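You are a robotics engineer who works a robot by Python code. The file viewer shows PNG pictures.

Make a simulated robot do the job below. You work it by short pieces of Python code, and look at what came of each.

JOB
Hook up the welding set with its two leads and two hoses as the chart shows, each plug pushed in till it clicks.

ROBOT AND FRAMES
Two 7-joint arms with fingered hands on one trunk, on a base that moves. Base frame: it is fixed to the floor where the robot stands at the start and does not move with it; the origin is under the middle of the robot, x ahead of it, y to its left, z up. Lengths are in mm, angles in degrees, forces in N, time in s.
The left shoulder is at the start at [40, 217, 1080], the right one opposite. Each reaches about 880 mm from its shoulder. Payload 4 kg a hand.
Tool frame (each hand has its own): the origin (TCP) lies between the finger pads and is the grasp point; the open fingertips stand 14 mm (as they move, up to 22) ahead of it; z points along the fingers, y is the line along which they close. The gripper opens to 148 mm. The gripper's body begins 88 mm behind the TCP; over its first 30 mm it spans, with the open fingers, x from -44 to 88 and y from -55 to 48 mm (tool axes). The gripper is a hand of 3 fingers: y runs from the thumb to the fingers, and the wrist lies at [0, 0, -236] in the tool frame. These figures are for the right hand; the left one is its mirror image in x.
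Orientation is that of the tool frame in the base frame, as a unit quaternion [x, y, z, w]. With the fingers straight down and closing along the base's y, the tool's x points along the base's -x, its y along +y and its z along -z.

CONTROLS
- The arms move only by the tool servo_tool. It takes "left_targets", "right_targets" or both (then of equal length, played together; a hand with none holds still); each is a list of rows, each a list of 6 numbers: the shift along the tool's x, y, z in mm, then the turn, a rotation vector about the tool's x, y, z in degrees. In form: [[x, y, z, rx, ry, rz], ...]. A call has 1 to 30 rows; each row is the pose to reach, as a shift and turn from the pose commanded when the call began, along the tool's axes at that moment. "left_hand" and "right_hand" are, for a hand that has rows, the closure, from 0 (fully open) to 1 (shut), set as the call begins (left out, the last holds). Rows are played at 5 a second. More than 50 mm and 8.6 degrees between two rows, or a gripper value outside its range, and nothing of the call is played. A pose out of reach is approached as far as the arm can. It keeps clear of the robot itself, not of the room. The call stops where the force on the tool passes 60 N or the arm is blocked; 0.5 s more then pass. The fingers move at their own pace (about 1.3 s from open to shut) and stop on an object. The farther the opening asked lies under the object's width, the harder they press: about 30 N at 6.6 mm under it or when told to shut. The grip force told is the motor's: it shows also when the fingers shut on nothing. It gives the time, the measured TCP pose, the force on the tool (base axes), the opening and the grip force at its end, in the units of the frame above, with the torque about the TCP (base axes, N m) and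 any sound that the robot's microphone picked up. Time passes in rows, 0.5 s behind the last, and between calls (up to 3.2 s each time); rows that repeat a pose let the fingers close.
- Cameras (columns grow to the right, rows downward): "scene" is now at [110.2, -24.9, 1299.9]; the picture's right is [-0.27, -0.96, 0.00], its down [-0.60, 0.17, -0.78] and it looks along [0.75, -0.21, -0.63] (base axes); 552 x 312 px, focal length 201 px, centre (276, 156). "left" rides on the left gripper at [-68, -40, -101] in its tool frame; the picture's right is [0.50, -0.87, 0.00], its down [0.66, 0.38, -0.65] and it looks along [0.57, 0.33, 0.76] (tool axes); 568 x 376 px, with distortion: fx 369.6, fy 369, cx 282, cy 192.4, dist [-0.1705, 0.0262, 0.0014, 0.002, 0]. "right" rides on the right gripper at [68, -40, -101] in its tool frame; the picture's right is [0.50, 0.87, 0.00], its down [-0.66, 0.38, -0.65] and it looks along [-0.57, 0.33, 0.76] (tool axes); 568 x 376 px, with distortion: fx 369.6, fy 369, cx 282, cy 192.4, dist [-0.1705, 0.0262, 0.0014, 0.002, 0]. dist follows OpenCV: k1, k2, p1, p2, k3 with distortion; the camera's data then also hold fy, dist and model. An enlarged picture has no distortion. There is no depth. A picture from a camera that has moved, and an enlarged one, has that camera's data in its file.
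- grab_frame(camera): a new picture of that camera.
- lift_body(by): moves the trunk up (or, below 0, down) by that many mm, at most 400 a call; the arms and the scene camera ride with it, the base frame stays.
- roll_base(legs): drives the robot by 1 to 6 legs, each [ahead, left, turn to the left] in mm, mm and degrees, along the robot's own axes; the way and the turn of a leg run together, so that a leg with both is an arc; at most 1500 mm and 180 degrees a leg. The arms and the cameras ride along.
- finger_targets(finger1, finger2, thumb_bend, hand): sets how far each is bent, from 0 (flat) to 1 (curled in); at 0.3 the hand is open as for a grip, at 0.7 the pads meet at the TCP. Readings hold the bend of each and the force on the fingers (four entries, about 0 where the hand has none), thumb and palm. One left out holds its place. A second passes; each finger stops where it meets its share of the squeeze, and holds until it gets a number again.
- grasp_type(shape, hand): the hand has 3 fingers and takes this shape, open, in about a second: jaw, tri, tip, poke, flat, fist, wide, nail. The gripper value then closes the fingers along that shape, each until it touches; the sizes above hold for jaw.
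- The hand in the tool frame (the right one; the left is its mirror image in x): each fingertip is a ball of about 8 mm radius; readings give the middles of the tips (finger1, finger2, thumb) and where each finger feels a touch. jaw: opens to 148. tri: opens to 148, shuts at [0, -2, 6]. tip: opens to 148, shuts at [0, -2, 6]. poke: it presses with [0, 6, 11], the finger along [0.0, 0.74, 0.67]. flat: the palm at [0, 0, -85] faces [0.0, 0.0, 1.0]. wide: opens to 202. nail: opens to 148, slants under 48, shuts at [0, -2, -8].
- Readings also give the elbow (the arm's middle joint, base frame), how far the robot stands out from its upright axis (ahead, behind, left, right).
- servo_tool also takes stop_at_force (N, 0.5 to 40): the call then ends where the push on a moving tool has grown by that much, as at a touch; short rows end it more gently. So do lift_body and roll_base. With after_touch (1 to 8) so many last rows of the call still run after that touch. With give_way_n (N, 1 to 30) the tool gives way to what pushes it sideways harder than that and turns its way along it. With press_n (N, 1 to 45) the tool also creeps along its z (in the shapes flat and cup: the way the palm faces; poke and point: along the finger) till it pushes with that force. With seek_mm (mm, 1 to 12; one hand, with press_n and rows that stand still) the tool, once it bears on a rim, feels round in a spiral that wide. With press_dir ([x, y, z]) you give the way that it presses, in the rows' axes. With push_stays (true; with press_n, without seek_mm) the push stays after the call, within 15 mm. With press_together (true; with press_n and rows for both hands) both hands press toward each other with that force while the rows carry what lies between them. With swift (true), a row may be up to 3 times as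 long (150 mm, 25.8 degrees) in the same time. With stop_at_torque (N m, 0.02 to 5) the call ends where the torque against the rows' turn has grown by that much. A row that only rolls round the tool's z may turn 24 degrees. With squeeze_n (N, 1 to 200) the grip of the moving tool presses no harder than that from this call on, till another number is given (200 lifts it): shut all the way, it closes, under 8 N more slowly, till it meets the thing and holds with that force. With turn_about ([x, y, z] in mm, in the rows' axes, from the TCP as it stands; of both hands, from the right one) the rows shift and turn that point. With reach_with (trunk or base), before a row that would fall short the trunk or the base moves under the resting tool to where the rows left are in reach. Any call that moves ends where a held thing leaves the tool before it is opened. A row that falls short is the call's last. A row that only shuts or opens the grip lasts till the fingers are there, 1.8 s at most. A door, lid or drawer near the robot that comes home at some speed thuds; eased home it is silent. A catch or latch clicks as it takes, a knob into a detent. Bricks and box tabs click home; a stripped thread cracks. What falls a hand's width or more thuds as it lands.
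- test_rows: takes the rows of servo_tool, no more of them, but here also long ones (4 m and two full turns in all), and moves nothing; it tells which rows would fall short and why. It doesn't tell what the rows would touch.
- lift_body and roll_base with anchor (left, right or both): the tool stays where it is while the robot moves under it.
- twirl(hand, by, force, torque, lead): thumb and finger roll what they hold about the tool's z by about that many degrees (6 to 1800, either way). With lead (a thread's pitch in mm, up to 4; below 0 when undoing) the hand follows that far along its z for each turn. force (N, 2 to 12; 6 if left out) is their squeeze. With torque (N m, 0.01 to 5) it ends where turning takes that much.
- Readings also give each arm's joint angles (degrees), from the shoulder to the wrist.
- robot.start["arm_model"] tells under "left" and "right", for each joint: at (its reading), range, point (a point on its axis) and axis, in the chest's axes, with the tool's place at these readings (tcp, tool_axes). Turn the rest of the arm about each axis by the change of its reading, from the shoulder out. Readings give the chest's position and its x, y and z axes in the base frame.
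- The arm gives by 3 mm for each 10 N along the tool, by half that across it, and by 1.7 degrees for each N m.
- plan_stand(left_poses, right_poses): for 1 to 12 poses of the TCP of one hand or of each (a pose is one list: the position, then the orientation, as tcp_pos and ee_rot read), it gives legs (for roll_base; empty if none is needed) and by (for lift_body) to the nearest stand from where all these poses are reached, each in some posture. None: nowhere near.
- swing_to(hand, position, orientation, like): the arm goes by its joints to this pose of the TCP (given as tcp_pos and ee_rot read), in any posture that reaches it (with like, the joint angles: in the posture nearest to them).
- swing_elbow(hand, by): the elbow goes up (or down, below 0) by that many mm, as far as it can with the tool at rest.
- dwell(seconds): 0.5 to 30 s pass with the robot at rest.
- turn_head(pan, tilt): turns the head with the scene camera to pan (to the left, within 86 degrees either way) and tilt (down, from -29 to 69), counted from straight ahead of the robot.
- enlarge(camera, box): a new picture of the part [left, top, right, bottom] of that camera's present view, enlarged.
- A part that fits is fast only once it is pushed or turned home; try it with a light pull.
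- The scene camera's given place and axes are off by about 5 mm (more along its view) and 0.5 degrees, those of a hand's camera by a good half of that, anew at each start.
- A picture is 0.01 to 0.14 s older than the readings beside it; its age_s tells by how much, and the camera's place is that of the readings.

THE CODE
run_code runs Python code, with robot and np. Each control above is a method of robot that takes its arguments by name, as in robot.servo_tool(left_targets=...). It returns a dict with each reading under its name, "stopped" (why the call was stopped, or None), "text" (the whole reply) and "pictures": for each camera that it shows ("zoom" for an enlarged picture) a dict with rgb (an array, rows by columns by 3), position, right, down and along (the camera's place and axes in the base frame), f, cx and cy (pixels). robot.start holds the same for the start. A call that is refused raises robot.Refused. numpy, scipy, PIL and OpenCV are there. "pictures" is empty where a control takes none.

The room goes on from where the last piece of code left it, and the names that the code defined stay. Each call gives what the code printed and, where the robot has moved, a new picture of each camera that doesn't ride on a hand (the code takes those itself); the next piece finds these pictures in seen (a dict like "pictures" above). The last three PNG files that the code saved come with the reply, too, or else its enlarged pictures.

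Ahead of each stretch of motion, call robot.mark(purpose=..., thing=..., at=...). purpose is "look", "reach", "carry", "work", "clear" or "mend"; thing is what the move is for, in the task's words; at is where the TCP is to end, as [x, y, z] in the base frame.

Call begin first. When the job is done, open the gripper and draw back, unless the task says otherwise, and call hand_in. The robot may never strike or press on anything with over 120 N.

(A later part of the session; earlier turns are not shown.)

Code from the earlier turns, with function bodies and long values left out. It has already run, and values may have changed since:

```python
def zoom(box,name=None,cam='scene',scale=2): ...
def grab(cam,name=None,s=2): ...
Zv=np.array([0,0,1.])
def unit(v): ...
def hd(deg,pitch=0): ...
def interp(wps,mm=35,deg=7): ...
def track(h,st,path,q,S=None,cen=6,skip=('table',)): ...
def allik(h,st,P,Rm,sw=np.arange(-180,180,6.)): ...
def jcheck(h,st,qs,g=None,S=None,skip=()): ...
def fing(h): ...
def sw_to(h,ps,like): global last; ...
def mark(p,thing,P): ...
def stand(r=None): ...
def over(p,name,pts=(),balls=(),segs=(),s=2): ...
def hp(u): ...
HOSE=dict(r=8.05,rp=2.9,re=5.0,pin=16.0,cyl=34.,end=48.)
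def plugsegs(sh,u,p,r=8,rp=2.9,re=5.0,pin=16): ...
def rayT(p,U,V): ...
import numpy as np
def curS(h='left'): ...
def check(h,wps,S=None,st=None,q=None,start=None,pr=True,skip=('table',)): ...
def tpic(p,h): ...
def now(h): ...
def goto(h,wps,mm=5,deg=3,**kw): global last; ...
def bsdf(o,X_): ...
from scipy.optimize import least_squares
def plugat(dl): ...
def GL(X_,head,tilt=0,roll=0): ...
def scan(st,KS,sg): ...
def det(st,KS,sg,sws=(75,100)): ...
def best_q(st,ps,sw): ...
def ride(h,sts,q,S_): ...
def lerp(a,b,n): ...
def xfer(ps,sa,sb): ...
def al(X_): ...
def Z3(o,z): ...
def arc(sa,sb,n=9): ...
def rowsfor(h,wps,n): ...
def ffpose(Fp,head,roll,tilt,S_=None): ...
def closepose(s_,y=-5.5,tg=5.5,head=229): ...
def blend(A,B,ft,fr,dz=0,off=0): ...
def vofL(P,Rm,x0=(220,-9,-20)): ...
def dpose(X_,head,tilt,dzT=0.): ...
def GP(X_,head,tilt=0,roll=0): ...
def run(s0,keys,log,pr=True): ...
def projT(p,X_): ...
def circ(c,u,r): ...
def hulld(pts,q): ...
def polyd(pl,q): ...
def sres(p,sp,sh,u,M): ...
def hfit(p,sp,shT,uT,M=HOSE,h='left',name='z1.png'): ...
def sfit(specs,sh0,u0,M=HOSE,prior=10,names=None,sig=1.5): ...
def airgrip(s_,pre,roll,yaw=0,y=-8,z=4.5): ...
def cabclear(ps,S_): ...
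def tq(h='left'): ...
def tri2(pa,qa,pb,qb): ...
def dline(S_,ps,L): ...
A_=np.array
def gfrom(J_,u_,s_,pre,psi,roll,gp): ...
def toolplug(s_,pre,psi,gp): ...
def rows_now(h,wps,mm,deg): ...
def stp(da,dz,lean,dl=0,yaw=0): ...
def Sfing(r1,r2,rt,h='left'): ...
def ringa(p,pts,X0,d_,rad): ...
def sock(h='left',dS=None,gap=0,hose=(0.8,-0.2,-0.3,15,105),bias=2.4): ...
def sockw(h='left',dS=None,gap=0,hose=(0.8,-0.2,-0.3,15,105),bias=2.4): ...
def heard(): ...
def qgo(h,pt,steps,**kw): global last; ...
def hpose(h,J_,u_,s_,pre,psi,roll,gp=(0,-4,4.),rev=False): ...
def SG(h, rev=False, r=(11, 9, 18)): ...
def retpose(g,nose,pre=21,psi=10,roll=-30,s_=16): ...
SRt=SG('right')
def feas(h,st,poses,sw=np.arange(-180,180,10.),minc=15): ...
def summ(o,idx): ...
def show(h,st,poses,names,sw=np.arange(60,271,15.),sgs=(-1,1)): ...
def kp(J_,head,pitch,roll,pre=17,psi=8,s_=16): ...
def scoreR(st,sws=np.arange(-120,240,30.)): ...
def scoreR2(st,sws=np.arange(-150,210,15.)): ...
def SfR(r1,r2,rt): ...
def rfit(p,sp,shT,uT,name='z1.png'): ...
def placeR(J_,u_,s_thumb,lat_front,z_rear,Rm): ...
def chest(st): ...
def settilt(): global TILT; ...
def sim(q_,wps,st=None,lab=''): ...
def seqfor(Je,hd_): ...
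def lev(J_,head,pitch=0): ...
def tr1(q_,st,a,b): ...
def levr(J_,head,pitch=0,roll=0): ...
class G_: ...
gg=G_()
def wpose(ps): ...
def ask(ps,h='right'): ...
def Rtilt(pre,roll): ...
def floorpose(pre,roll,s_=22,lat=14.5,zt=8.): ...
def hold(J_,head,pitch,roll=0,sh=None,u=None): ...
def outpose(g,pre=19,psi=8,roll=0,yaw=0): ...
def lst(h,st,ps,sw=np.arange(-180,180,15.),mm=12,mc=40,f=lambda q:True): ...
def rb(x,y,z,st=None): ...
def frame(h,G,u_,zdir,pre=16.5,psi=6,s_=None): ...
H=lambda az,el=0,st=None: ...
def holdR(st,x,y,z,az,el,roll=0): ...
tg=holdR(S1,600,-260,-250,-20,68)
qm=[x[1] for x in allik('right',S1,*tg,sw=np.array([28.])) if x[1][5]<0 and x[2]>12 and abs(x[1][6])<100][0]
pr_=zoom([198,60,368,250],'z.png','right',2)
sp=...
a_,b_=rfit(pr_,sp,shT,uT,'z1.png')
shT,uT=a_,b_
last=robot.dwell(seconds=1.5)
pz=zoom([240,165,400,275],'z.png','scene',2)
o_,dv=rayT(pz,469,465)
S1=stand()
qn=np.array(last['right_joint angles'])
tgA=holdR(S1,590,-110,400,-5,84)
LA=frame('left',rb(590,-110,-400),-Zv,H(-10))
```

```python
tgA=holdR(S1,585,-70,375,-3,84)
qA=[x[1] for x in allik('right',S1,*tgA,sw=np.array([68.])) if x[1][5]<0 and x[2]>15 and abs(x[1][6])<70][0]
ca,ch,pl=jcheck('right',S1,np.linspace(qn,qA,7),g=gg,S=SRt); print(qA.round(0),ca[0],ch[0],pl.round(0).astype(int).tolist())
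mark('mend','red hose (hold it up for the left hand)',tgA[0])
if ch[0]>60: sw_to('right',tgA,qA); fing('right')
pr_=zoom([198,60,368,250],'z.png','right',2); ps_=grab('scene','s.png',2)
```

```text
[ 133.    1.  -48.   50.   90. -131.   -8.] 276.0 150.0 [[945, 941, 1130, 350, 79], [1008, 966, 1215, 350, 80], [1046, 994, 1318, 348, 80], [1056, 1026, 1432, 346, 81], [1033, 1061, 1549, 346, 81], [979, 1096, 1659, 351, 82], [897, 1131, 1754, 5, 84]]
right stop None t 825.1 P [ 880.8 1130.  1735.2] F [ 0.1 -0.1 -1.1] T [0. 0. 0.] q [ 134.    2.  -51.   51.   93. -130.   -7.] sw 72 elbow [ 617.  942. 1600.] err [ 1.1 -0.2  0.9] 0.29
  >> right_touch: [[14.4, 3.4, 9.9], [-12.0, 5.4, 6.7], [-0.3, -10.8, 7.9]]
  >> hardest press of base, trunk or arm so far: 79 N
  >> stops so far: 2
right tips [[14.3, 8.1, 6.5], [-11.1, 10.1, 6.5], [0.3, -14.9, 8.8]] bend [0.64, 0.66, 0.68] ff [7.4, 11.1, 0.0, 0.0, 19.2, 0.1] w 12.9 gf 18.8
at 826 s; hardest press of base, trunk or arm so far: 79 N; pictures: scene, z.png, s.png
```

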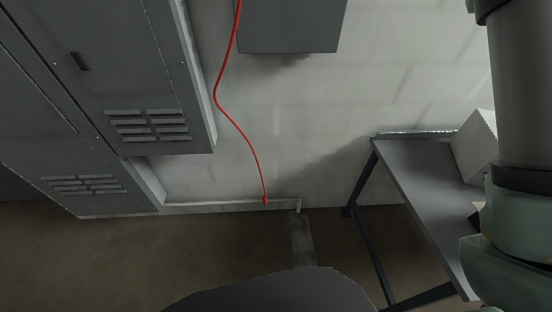

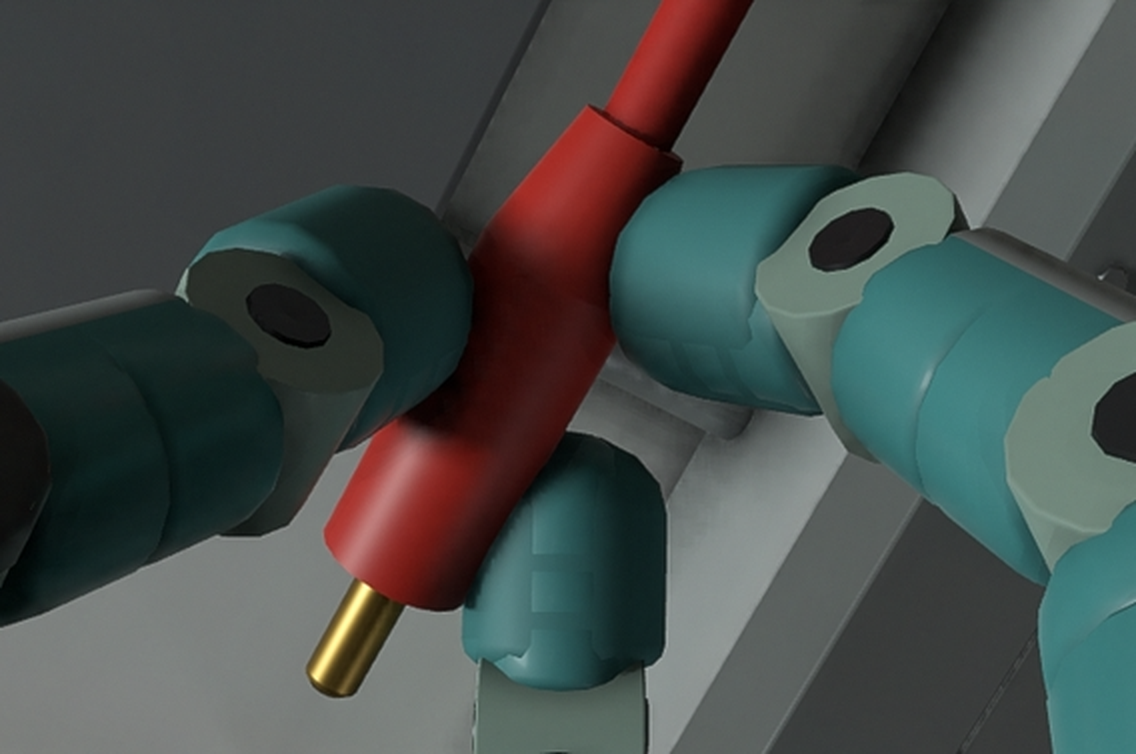

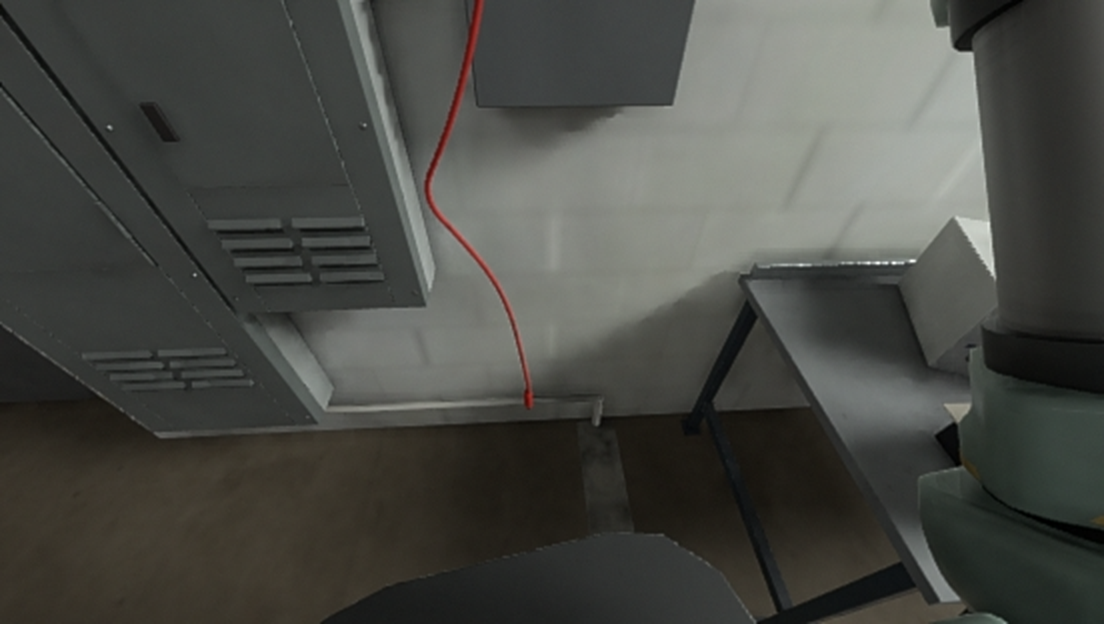

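```python
pz=zoom([244,186,286,210],'z.png','scene',2)
o_,dv=rayT(ps_,529,398); print([(o_+dv*(z-o_[2])/dv[2]).round(0) for z in (830,860,890,920)])
```

```text
[array([ 872., 1128.,  830.]), array([ 852., 1128.,  860.]), array([ 833., 1127.,  890.]), array([ 814., 1127.,  920.])]
at 829 s; hardest press of base, trunk or arm so far: 79 N; pictures: z.png
```

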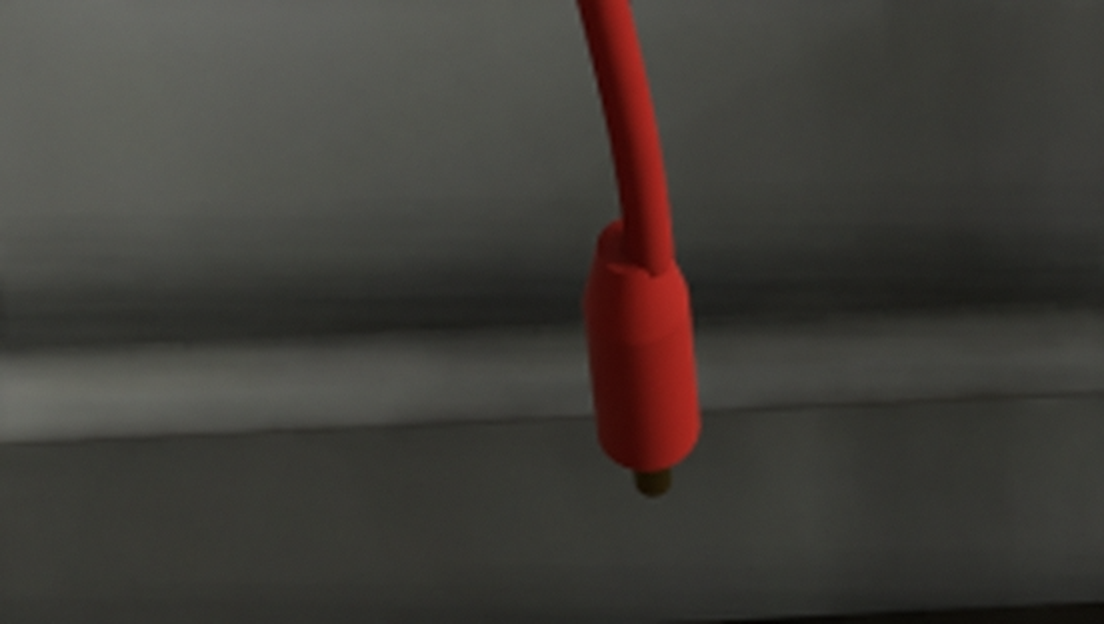

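```python
sp=dict(body=[(585,310),(598,435),(689,300),(701,425)],pin=[(635,475),(637,487),(670,472),(669,486)],rear=[(599,245),(680,268)])
sh2,u2=sfit([(pz,sp)],A_([840,1127,860.]),-Zv+1e-3*hd(0),HOSE,names=['z1.png']); print(sh2.round(0),hp(u2),(sh2-48*u2).round(0))
G2=sh2-30.5*u2
settilt(); S1=stand(); S2=S1; ql=np.array(last['left_joint angles']); SL=curS('left')
for az in (-15,-25):
    LA=frame('left',G2,u2,H(az)); pre_=(LA[0]-100*LA[1][:,2]+10*LA[1][:,1],LA[1])
    for s,q_,m in allik('left',S1,*pre_,sw=np.arange(80,121,10.)):
        if q_[5]<0 and m>10:
            ca,ch,pl=jcheck('left',S1,np.linspace(ql,q_,9),S=SL)
            o=track('left',S1,interp([pre_,LA],12,4),q_,S=SL,skip=(),cen=0)
            print(az,s,q_.round(0).astype(int).tolist(),int(m),ca[:2],ch[:2],'->',o['q'][-1].round(0),o['marg']); 
    print(pl[:,:3].round(0).astype(int).tolist())
```

```text
res px [-1, -2, -6, -2, -1, 0, -2, 0, 3, 14] sd [5.4, 0.1, 8.7, 0.4, 1.4]
[ 838. 1111.  855.] (315.6, -87.7) [ 837. 1112.  903.]
-15 80.0 [48, 12, -119, 105, 0, -112, -130] 28 (533.5, 'cab') (476.4, 'cab') -> [  54.    4. -121.   83.    1.  -94. -127.] 26
-15 90.0 [54, 8, -127, 105, 10, -120, -119] 20 (506.3, 'cab') (477.1, 'cab') -> [  60.   -0. -131.   83.    9.  -99. -117.] 16
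-15 100.0 [59, 4, -135, 105, 20, -126, -107] 12 (484.2, 'cab') (477.1, 'cab') -> [  65.   -5. -140.   83.   18. -103. -107.] 7
[[398, 1725, 972], [349, 1620, 888], [309, 1532, 829], [292, 1477, 782], [320, 1452, 738], [408, 1429, 707], [541, 1376, 716], [672, 1274, 786], [740, 1138, 913]]
-25 80.0 [44, 22, -111, 107, -19, -87, -146] 25 (562.4, 'cab') (460.8, 'cab') -> [  49.   12. -111.   86.  -18.  -74. -143.] 26
-25 90.0 [51, 19, -121, 107, -13, -95, -137] 26 (534.0, 'cab') (459.8, 'cab') -> [  55.    9. -121.   86.  -12.  -80. -133.] 26
-25 100.0 [57, 15, -130, 107, -6, -102, -126] 17 (505.9, 'cab') (460.0, 'cab') -> [  61.    5. -130.   86.   -5.  -86. -123.] 17
[[398, 1725, 972], [357, 1637, 894], [328, 1563, 832], [324, 1514, 779], [363, 1482, 733], [451, 1447, 707], [574, 1384, 721], [689, 1282, 792], [746, 1154, 913]]
at 829 s; hardest press of base, trunk or arm so far: 79 N; pictures: z1.png
```

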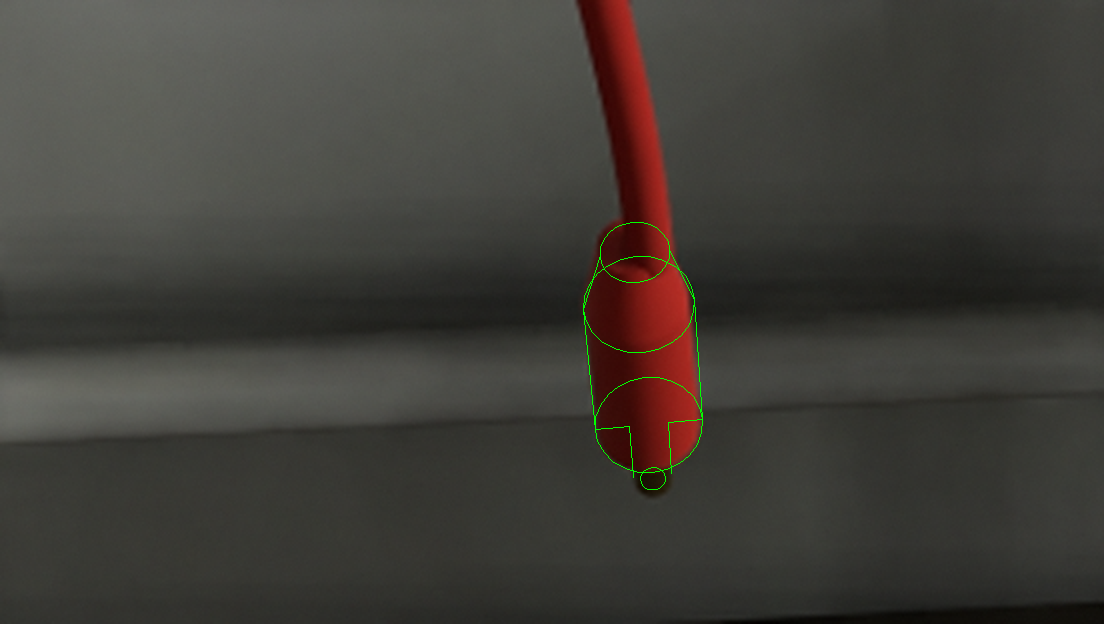

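```python
G2=A_([840,1119,884.]); LA=frame('left',G2,-Zv+1e-4*hd(0),H(-20)); pre_=(LA[0]-105*LA[1][:,2]+10*LA[1][:,1],LA[1])
qL=[x[1] for x in allik('left',S1,*pre_,sw=np.array([82.])) if x[1][5]<0 and x[2]>10][0]; print(qL.round(0))
mark('reach','red hose plug (hanging end)',LA[0])
sw_to('left',pre_,qL); fing('left'); fing('right')
pl_=grab('left','l.png',2); ps_=grab('scene','s.png',2)
```

```text
[  48.   18. -116.  109.   -6. -102. -140.]
left stop None t 834.4 P [ 740.9 1154.   915. ] F [0.4 1.1 0. ] T [ 0. -0. -0.] q [  47.   19. -115.  110.   -7. -102. -141.] sw 81 elbow [ 539. 1455. 1081.] err [-0.   0.3 -1.4] 0.38
  >> right_touch: [[14.4, 2.7, 11.1], [-11.3, 5.0, 6.5], [0.6, -12.2, 8.7]]
  >> hardest press of base, trunk or arm so far: 79 N
  >> stops so far: 2
left tips [[-11.2, 5.7, 5.6], [6.8, 3.7, 5.9], [0.4, -38.3, 6.8]] bend [0.68, 0.7, 0.54] ff [0.0, 0.1, 0.0, 0.1, 0.1, 0.0] w 30.5 gf 0.1
right tips [[14.3, 8.1, 6.5], [-11.1, 10.1, 6.5], [0.3, -14.9, 8.8]] bend [0.64, 0.66, 0.68] ff [7.5, 11.2, 0.1, 0.0, 19.2, 0.0] w 12.9 gf 18.7
at 834 s; hardest press of base, trunk or arm so far: 79 N; pictures: scene, l.png, s.png
```

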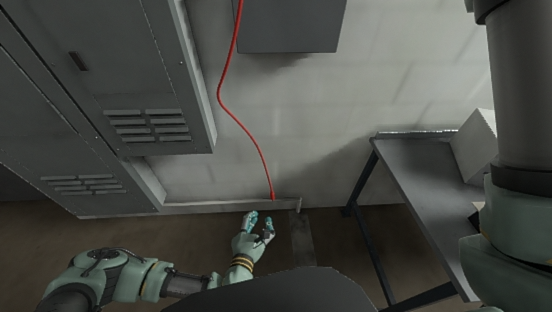

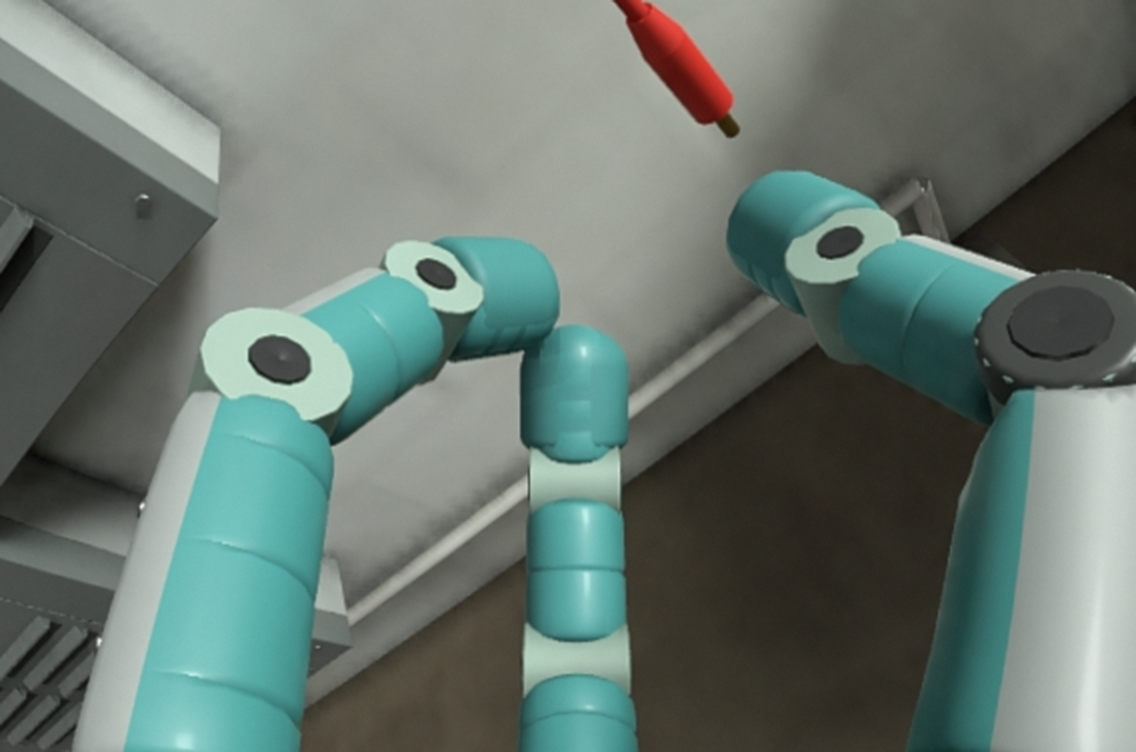

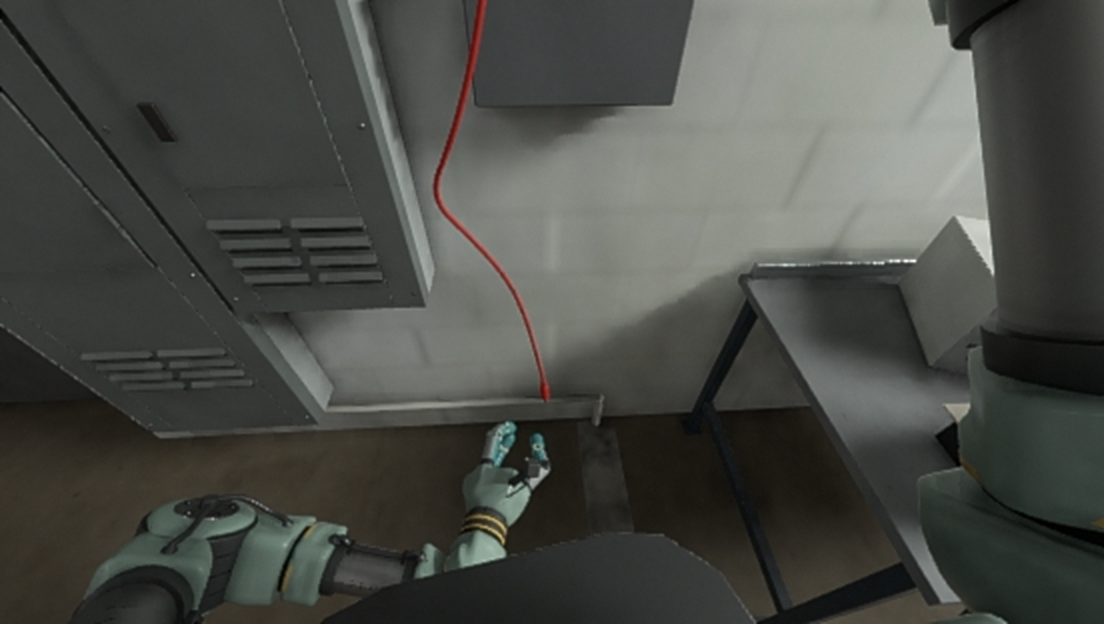

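```python
import time, cv2
def redmask(p):
    im=p['rgb'].astype(float); return (im[...,0]>1.9*im[...,1])&(im[...,0]>1.9*im[...,2])&(im[...,0]>35)
def blob(p):
    m=redmask(p).astype('uint8'); dt=cv2.distanceTransform(m,cv2.DIST_L2,5); k=dt>0.75*dt.max(); yy,xx=np.nonzero(k); return round(xx.mean(),1),round(yy.mean(),1),round(float(dt.max()),1)
for i in range(10):
    r_=robot.grab_frame(camera='left'); p=r_['pictures']['left']; print(r_.get('time_s'),p.get('age_s'),blob(p),end=' | ')
pr_=zoom([198,60,368,250],'z.png','right',2)
```

```text
None 0.042 (np.float64(340.5), np.float64(32.7), 12.0) | None 0.042 (np.float64(340.5), np.float64(32.7), 12.0) | None 0.042 (np.float64(340.4), np.float64(32.6), 12.0) | None 0.042 (np.float64(340.5), np.float64(32.6), 12.0) | None 0.042 (np.float64(340.4), np.float64(32.6), 12.0) | None 0.042 (np.float64(340.4), np.float64(32.6), 12.0) | None 0.042 (np.float64(340.5), np.float64(32.6), 12.0) | None 0.042 (np.float64(340.4), np.float64(32.6), 12.0) | None 0.042 (np.float64(340.4), np.float64(32.6), 12.0) | None 0.042 (np.float64(340.4), np.float64(32.5), 12.0) |
at 834 s; hardest press of base, trunk or arm so far: 79 N; pictures: z.png
```

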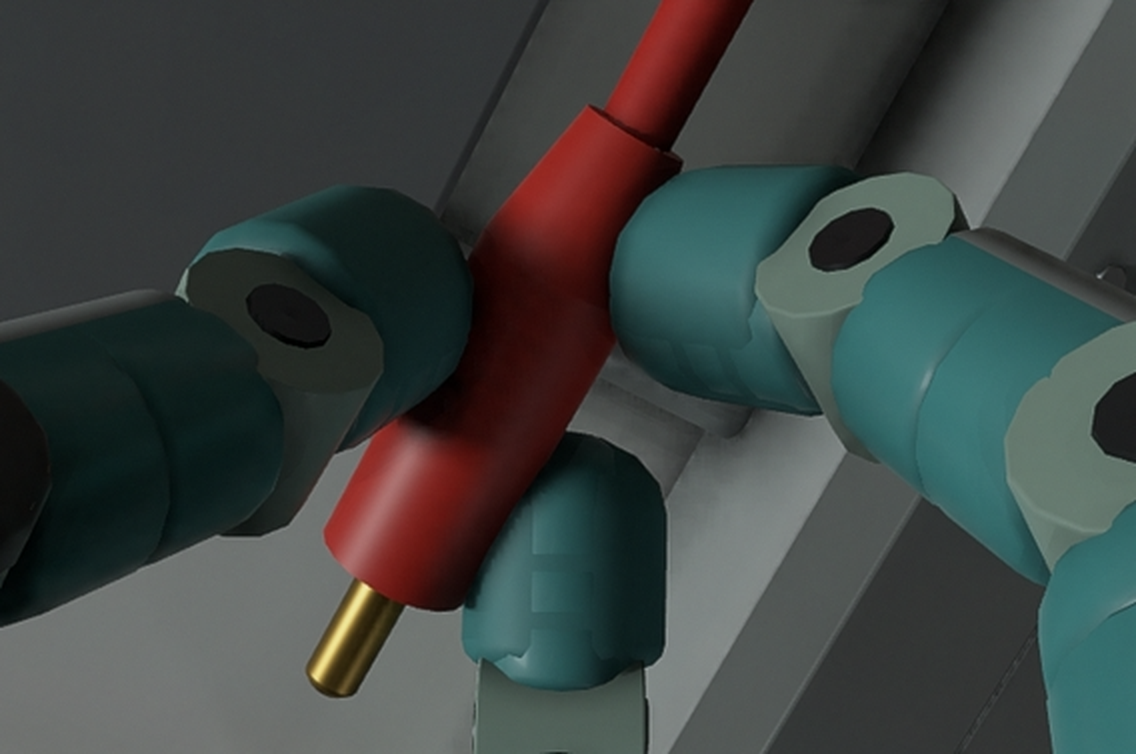

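```python
tr=[]
for i in range(5):
    last=robot.dwell(seconds=0.5); p=grab('left'); s_=grab('scene'); m=redmask(s_)[185:210,255:290]; yy,xx=np.nonzero(m[-14:])
    print(last['time_s'],blob(p),np.round([xx.mean(),yy.mean()],1) if len(xx) else None)
```

```text
834.9 (np.float64(340.5), np.float64(33.1), 12.0) [17.2  1.2]
835.4 (np.float64(340.4), np.float64(33.1), 12.0) [17.1  1.3]
835.9 (np.float64(340.3), np.float64(32.9), 11.6) [17.1  1.3]
836.4 (np.float64(340.5), np.float64(33.1), 12.0) [17.2  1.2]
836.9 (np.float64(340.4), np.float64(32.9), 12.0) [17.2  1.2]
at 837 s; hardest press of base, trunk or arm so far: 79 N; pictures: scene
```

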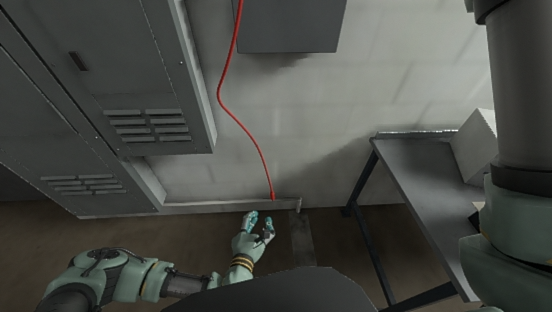

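```python
pa=zoom([280,0,400,79],'z.png','left',2); pb=zoom([252,183,294,207],'z2.png','scene',2)
```

```text
at 837 s; hardest press of base, trunk or arm so far: 79 N; pictures: z.png, z2.png
```

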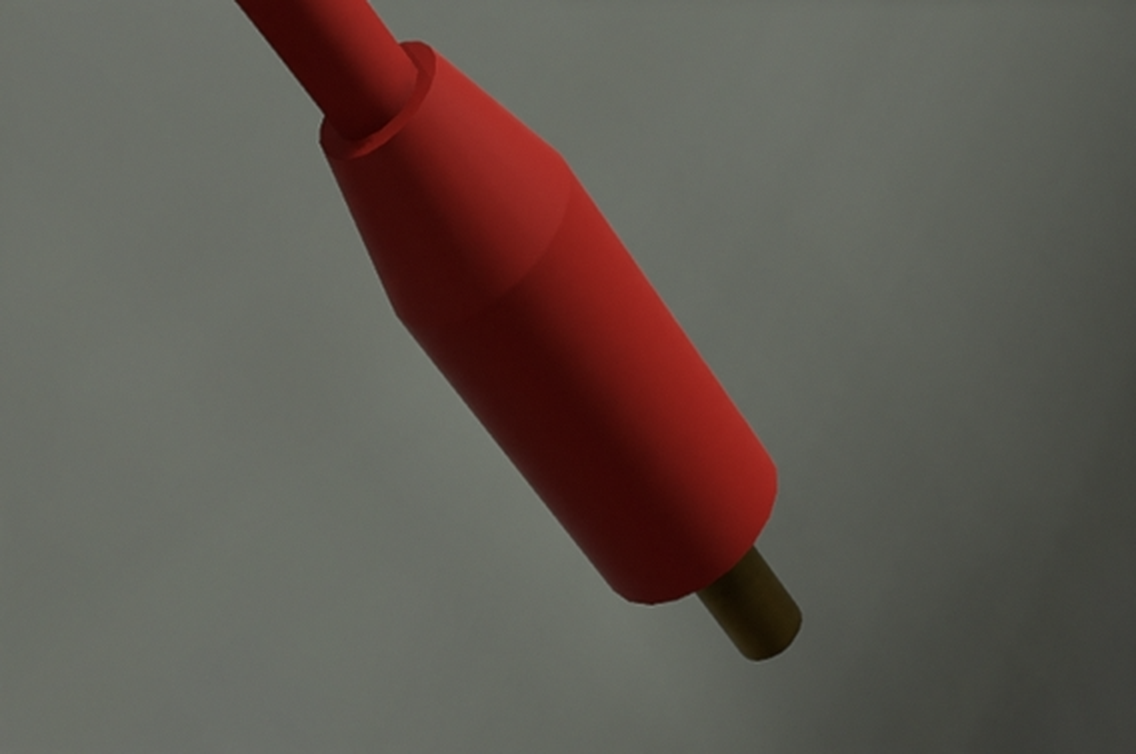

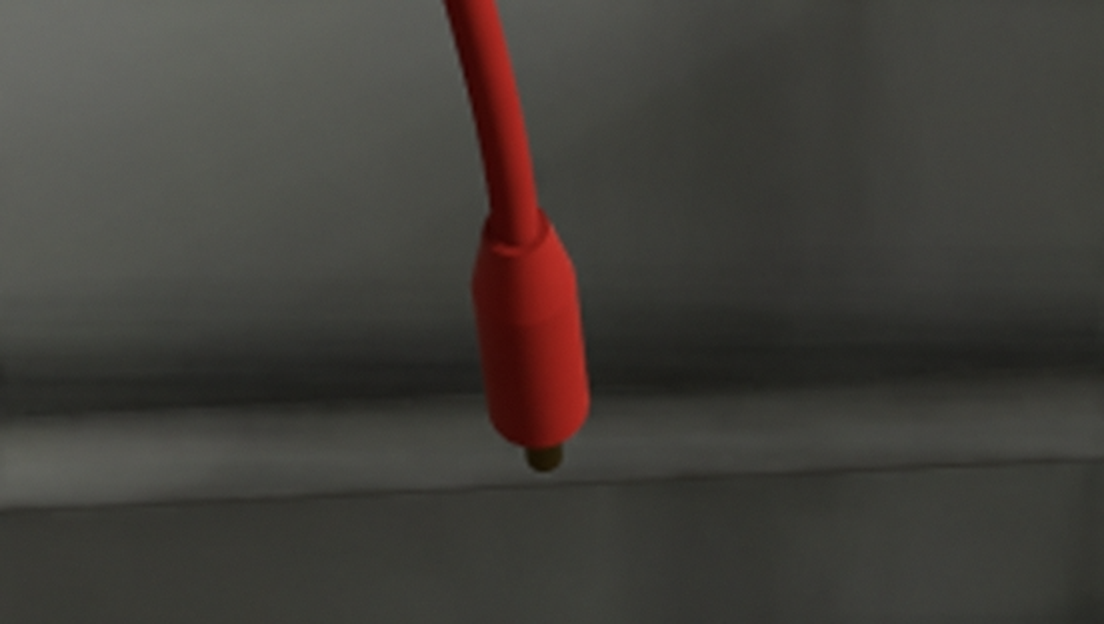

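```python
from scipy import ndimage as ndi
PROF=np.array([[0,0],[0,5.0],[14,8.05],[48,8.05],[48,2.9],[63.2,2.9],[64,2.1],[64,0]])
def sdf2(s,r):
    P=np.stack([s,r],-1); dmin=np.full(s.shape,1e9)
    for a,b in zip(PROF[:-1],PROF[1:]):
        t=np.clip(((P-a)@(b-a))/((b-a)@(b-a)),0,1); dmin=np.minimum(dmin,np.linalg.norm(P-a-t[...,None]*(b-a),axis=-1))
    rr0=np.interp(s,[0,14,48,48.001,63.2,64],[5,8.05,8.05,2.9,2.9,2.1]); return np.where((s>0)&(s<64)&(r<rr0),-dmin,dmin)
def edges(p,brass=True):
    im=p['rgb'].astype(float); im=ndi.gaussian_filter(im,(0.5,0.5,0)); Rr,G,B=im[...,0],im[...,1],im[...,2]
    m=(Rr>1.55*G)&(Rr>1.55*B)&(Rr>14)
    if brass: m|=(Rr>1.7*B)&(G>1.4*B)&(Rr>=G)&(Rr>14)
    m=ndi.binary_fill_holes(ndi.binary_closing(m,iterations=2)); lab,n=ndi.label(m); m=lab==1+np.argmax(ndi.sum(m,lab,range(1,n+1)))
    cs,_=cv2.findContours(m.astype('uint8'),cv2.RETR_EXTERNAL,cv2.CHAIN_APPROX_NONE); c=max(cs,key=len)[:,0,:].astype(float)
    g=ndi.gaussian_filter(m.astype(float),2.5); gy,gx=np.gradient(g); out=[]; ts=np.arange(-4,4.01,0.25)
    for x,y in c[::3]:
        if min(x,y)<6 or x>im.shape[1]-7 or y>im.shape[0]-7: continue
        n_=-unit(A_([gx[int(y),int(x)],gy[int(y),int(x)]])); pr=np.stack([ndi.map_coordinates(im[...,k],[y+ts*n_[1],x+ts*n_[0]],order=1) for k in range(3)],1)
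        a,b=pr[:4].mean(0),pr[-4:].mean(0); w=(pr-a)@(b-a)/max((b-a)@(b-a),1)
        if np.linalg.norm(b-a)<12: continue
        t=ts[0]+0.25*(np.clip(1-w,0,1).sum()-0.5); out.append((x+t*n_[0],y+t*n_[1]))
    return np.array(out)
def afit(views,sh0,u0,name=None,bias=0.):
    "silhouette fit over pictures; returns shoulder point and direction in table coordinates"
    D=[]
    for p in views:
        E=edges(p); rs=[rayT(p,2*x+.5,2*y+.5) for x,y in E]; D.append((rs[0][0],np.array([unit(r[1]) for r in rs]),p['f'],E))
    e1=unit(np.cross(u0,[.3,.5,.81])); e2=np.cross(u0,e1)
    def un(v): return sh0+v[:3],unit(u0+np.radians(v[3])*e1+np.radians(v[4])*e2)
    def res(v,full=False):
        sh,u=un(v); J_=sh-48*u; out=[];ss=[]
        for o_,dv,f,E in D:
            t0=dv@(J_+32*u-o_); T=t0[:,None]+np.arange(-40,40.1,1.0); X_=o_+dv[:,None]*T[...,None]-J_; s=X_@u; d_=sdf2(s,np.linalg.norm(X_-s[...,None]*u,axis=-1)); k=d_.argmin(1)
            T=T[np.arange(len(k)),k][:,None]+np.arange(-1,1.01,0.05); X_=o_+dv[:,None]*T[...,None]-J_; s=X_@u; d_=sdf2(s,np.linalg.norm(X_-s[...,None]*u,axis=-1))
            out.append(d_.min(1)*f/t0-bias); ss.append(s[np.arange(len(k)),d_.argmin(1)])
        return (out,ss) if full else np.concatenate(out)
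    v=np.zeros(5)
    for sc in (8,3,1,0.5): s_=least_squares(res,v,loss='cauchy',f_scale=sc,diff_step=None,x_scale=[1,1,1,1,1]); v=s_.x
    sh,u=un(v); r_=res(v); print('afit inliers %d/%d rms %.2f'%((abs(r_)<1.2).sum(),len(r_),np.sqrt(np.mean(r_[abs(r_)<1.2]**2))))
    if name: over(views[0],name,segs=plugsegs(sh,u,views[0],8.05,2.9,5.0,16))
    return sh,u
def intool(h,p,sh,u):
    P_,R_=tpic(p,h); a,b=R_.T@(sh-P_),R_.T@u; J_=a-48*b; s_=-J_[0]/b[0]
    print('sh',sh.round(1),hp(u),'J',(sh-48*u).round(1),'| tool: s %.1f y %.1f z %.1f yaw %.1f prelean %.1f'%(s_,*(J_+s_*b)[1:],np.degrees(np.arctan2(-b[1],abs(b[0]))),np.degrees(np.arcsin(b[2])))); return a,b
sp=dict(body=[(398,318),(615,592),(563,160),(775,465)],pin=[(697,595),(743,654),(755,547),(800,610)],rear=[(321,140),(430,45)])
sh2,u2=sfit([(pa,sp)],A_([845,1095,855.]),unit(A_([0,.01,-1])),HOSE); intool('left',pa,sh2,u2)
t0=time.time(); s3_,u3_=afit([pa],sh2,u2,'z1.png'); intool('left',pa,s3_,u3_); print(time.time()-t0)
s4_,u4_=afit([pb],s3_,u3_,'z2.png'); print(s4_,hp(u4_))
P0,R0=tpic(pr_,'right'); s5,u5=afit([pr_],P0+R0@shT,R0@uT,'z3.png'); intool('right',pr_,s5,u5)
```

```text
res px [0, 0, -2, 0, 1, 0, 1, 0, 1, 1] sd [2.1, 0.4, 2.4, 3.3, 0.4]
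sh [ 868.2 1092.7  833.5] (264.0, -85.9) J [ 868.5 1096.1  881.4] | tool: s 9.3 y -31.1 z 144.3 yaw 10.0 prelean 17.2
afit inliers 219/241 rms 0.23
sh [ 869.7 1092.5  832.3] (251.5, -85.8) J [ 870.8 1095.8  880.2] | tool: s 8.7 y -30.9 z 146.5 yaw 10.1 prelean 16.3
16.151251792907715
afit inliers 61/157 rms 0.39
[ 869.2 1093.1  829.7] (187.5, -51.5)
afit inliers 102/255 rms 0.29
sh [ 894.5 1130.6 1755.3] (12.8, 82.6) J [ 888.5 1129.2 1707.7] | tool: s 21.4 y -2.2 z 14.2 yaw 0.3 prelean -16.4
at 837 s; hardest press of base, trunk or arm so far: 79 N; pictures: z1.png, z2.png, z3.png
```

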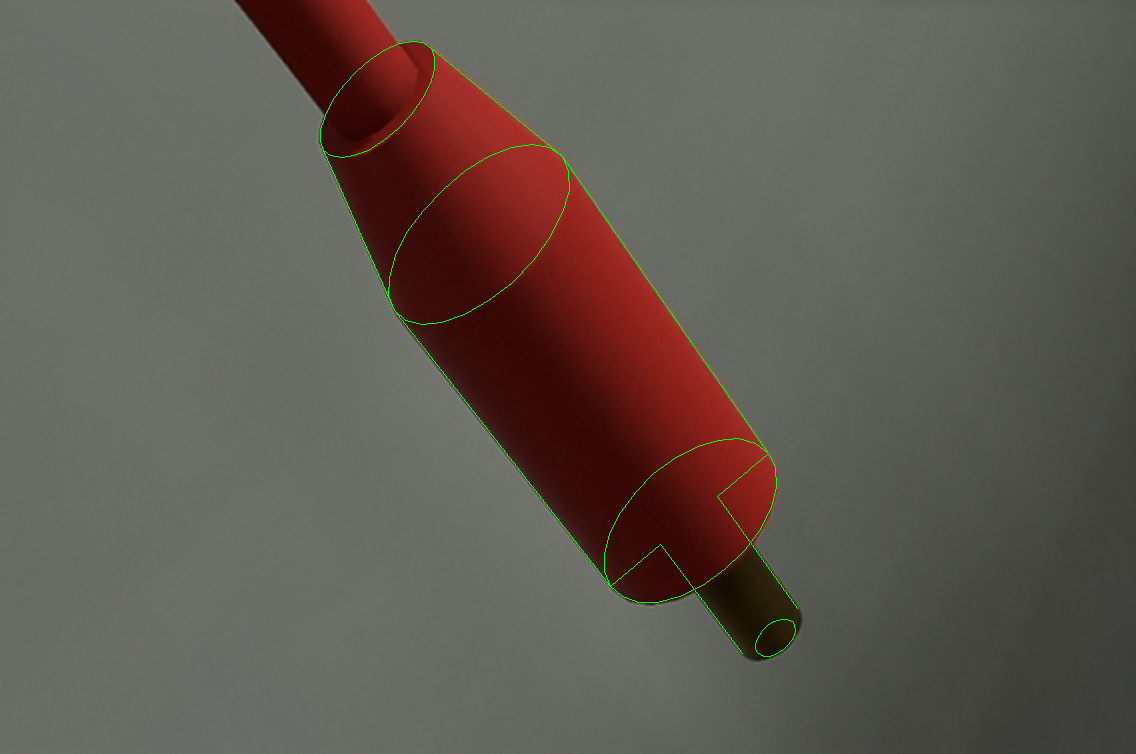

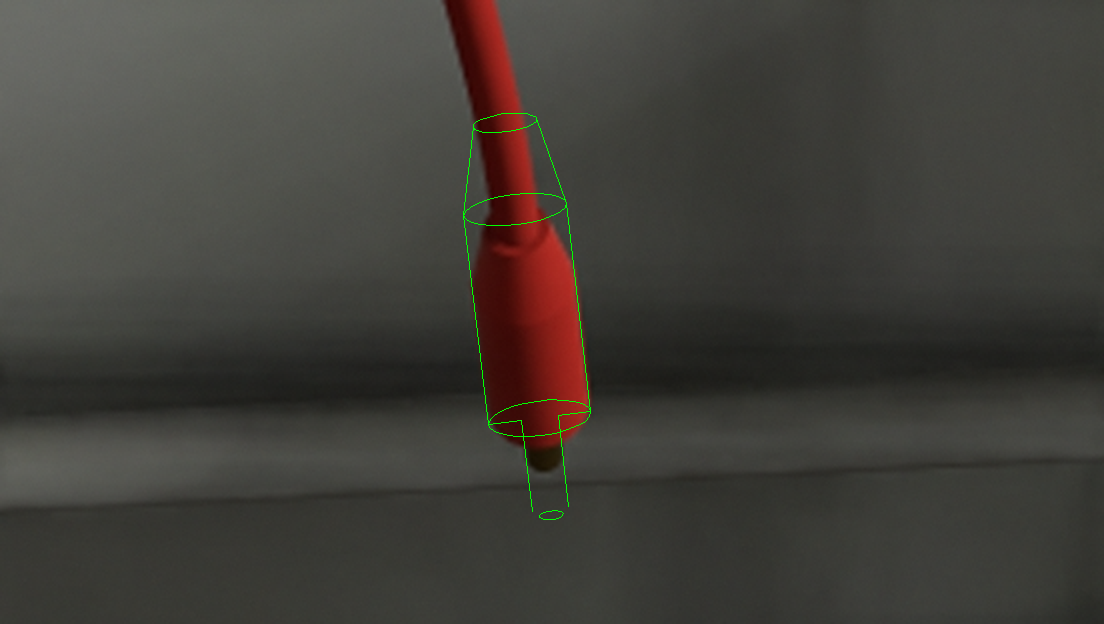

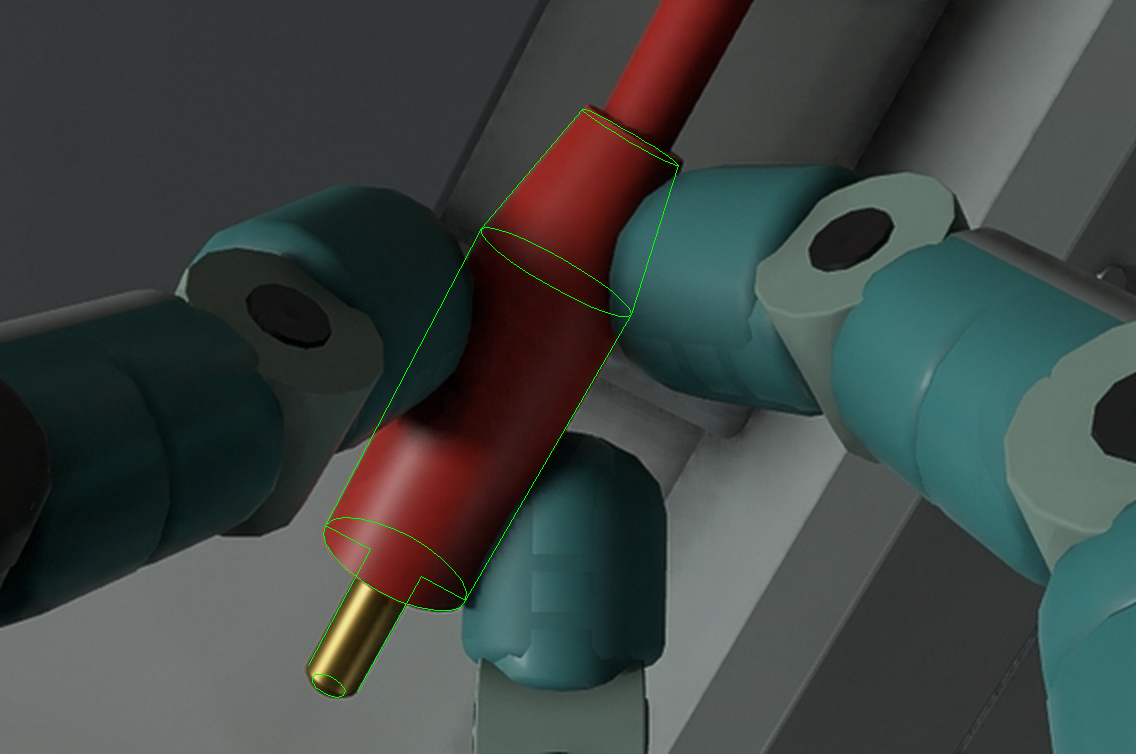

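```python
def align(h,sh,u,s_=17.5,y=-13.5,z=5.9,pre=16.5,psi=6,zdir=None):
    zdir=now(h)[1][:,2] if zdir is None else zdir
    Rm=frame(h,np.zeros(3),u,zdir,pre,psi)[1]; return sh-(48-s_)*u-Rm@A_([0,y,z]),Rm
sh2,u2=s3_,u3_
settilt(); w=[align('left',sh2,u2,y=-16,z=70),align('left',sh2,u2,y=-16,z=33)]; o=check('left',w,S=SL,skip=())
if o['ok']: goto('left',w,mm=10,deg=2)
pa=zoom([200,40,400,172],'z.png','left',2)
sh2,u2=afit([pa],sh2,u2,'z1.png'); intool('left',pa,sh2,u2)
```

```text
check {'err': 0.0, 'arm': (495.4, 'cab', 17, 8), 'hand': (408.5, 'cab', 2, 8), 'marg': 30} [  52.    7. -116.   82.   -8.  -81. -133.] sw 89
left stop None t 840.1 P [ 843.8 1117.1  871.5] F [-0.2  0.   0.6] T [-0.  0.  0.] q [  51.    8. -115.   83.   -9.  -82. -134.] sw 88 elbow [ 578. 1387. 1092.] 
  >> right_touch: [[13.8, 3.4, 11.4], [-11.0, 4.6, 7.1], [0.3, -11.1, 8.5]]
  >> left joints allow a turn about the tool's z of: [70.0, -220.0]
  >> hardest press of base, trunk or arm so far: 79 N
  >> stops so far: 2
left tips [[-11.2, 5.7, 5.6], [6.8, 3.7, 5.9], [0.4, -38.3, 6.8]] bend [0.68, 0.7, 0.54] ff [0.0, 0.1, 0.0, 0.1, 0.1, 0.0] w 30.5 gf 0.1
afit inliers 187/265 rms 0.35
sh [ 869.5 1093.1  833.1] (253.4, -85.7) J [ 870.5 1096.6  881. ] | tool: s 17.4 y -16.1 z 31.1 yaw 6.5 prelean 16.2
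at 840 s; hardest press of base, trunk or arm so far: 79 N; pictures: scene, z.png, z1.png
```

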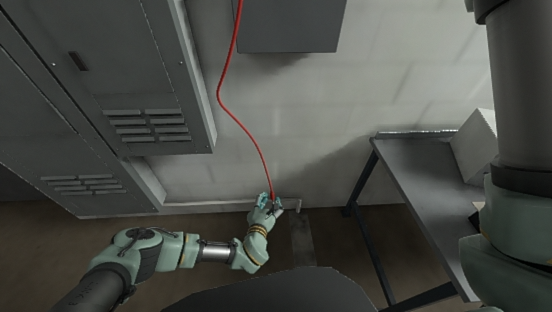

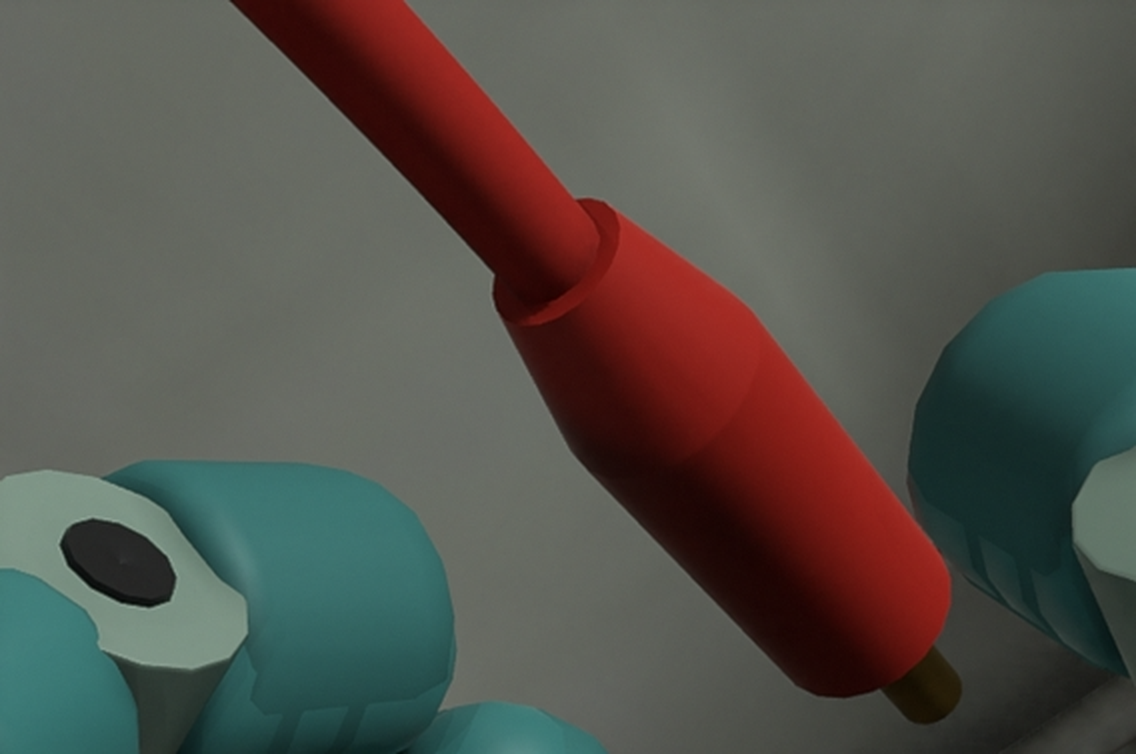

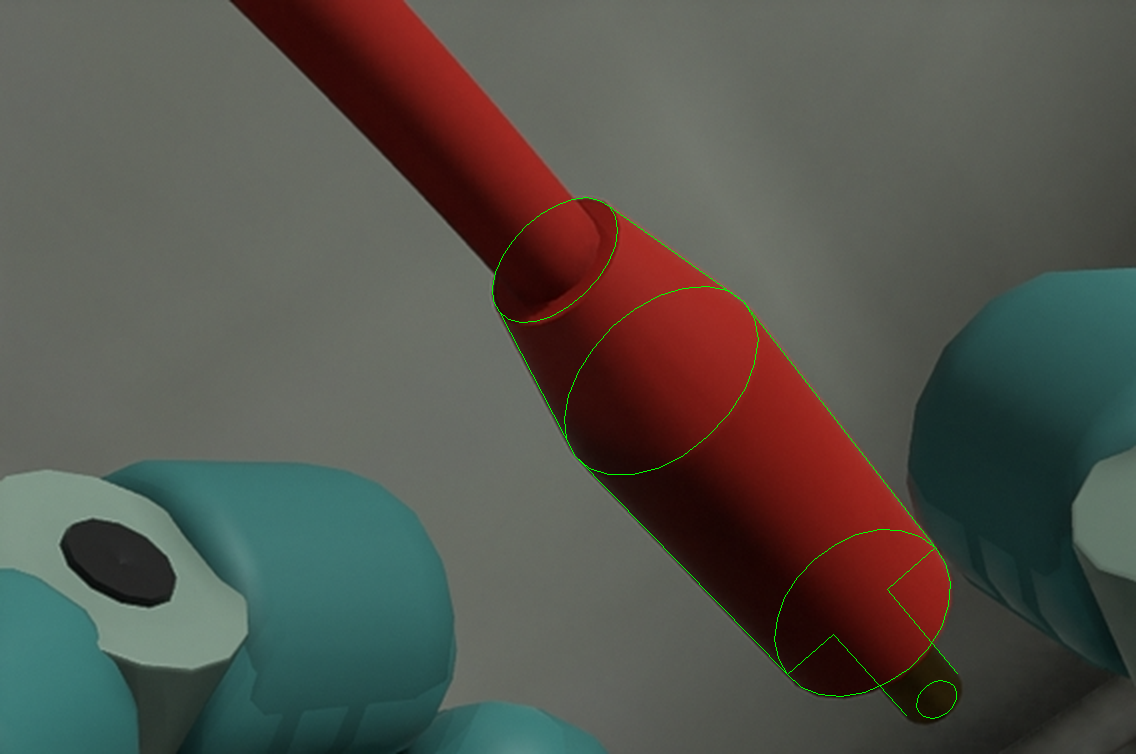

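```python
sp=dict(body=[(571,450),(795,685),(750,308),(945,560)],pin=[(882,688),(908,718),(935,646),(958,678)],rear=[(495,300),(610,203)])
sm,um=sfit([(pa,sp)],sh2,u2,HOSE); intool('left',pa,sm,um)
w=[align('left',sh2,u2,y=-15,z=14),align('left',sh2,u2,y=-13.8,z=6.2)]; o=check('left',w,S=SL,skip=())
if o['ok']: goto('left',w,mm=4,deg=2,hold=2)
pa=zoom([200,70,400,202],'z.png','left',2)
sh3,u3=afit([pa],sh2,u2,'z1.png'); gL=intool('left',pa,sh3,u3)
```

```text
res px [1, 0, -1, 0, -1, 0, 1, -2, 0, 1] sd [0.7, 0.1, 1.0, 1.7, 0.6]
sh [ 868.8 1093.1  833.6] (252.1, -85.9) J [ 869.9 1096.4  881.5] | tool: s 17.7 y -16.3 z 30.5 yaw 6.3 prelean 16.1
check {'err': 0.2, 'arm': (487.8, 'cab', 18, 2), 'hand': (395.6, 'cab', 2, 2), 'marg': 28} [  52.    5. -116.   75.   -9.  -76. -133.] sw 90
left stop None t 842.1 P [ 865.1 1108.8  866.2] F [ 1.  -0.3 -0.4] T [0. 0. 0.] q [  52.    5. -115.   77.  -10.  -77. -133.] sw 90 elbow [ 585. 1374. 1096.] 
  >> left_mean force: [-0.22, 0.2, 0.21]
  >> right_mean force: [-0.25, 0.02, -0.76]
  >> right_touch: [[13.8, 2.8, 11.1], [-11.2, 4.9, 6.9], [0.8, -10.7, 8.0]]
  >> left joints allow a turn about the tool's z of: [70.0, -220.0]
  >> hardest press of base, trunk or arm so far: 79 N
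  >> stops so far: 2
left tips [[-11.2, 5.7, 5.6], [6.8, 3.7, 5.9], [0.4, -38.3, 6.8]] bend [0.68, 0.7, 0.54] ff [0.0, 0.0, 0.0, 0.0, 0.0, 0.0] w 30.5 gf 0.0
afit inliers 185/277 rms 0.42
sh [ 867.5 1093.3  833.6] (255.4, -85.7) J [ 868.4 1096.7  881.5] | tool: s 17.4 y -12.9 z 6.1 yaw 5.6 prelean 16.9
at 842 s; hardest press of base, trunk or arm so far: 79 N; pictures: scene, z.png, z1.png
```

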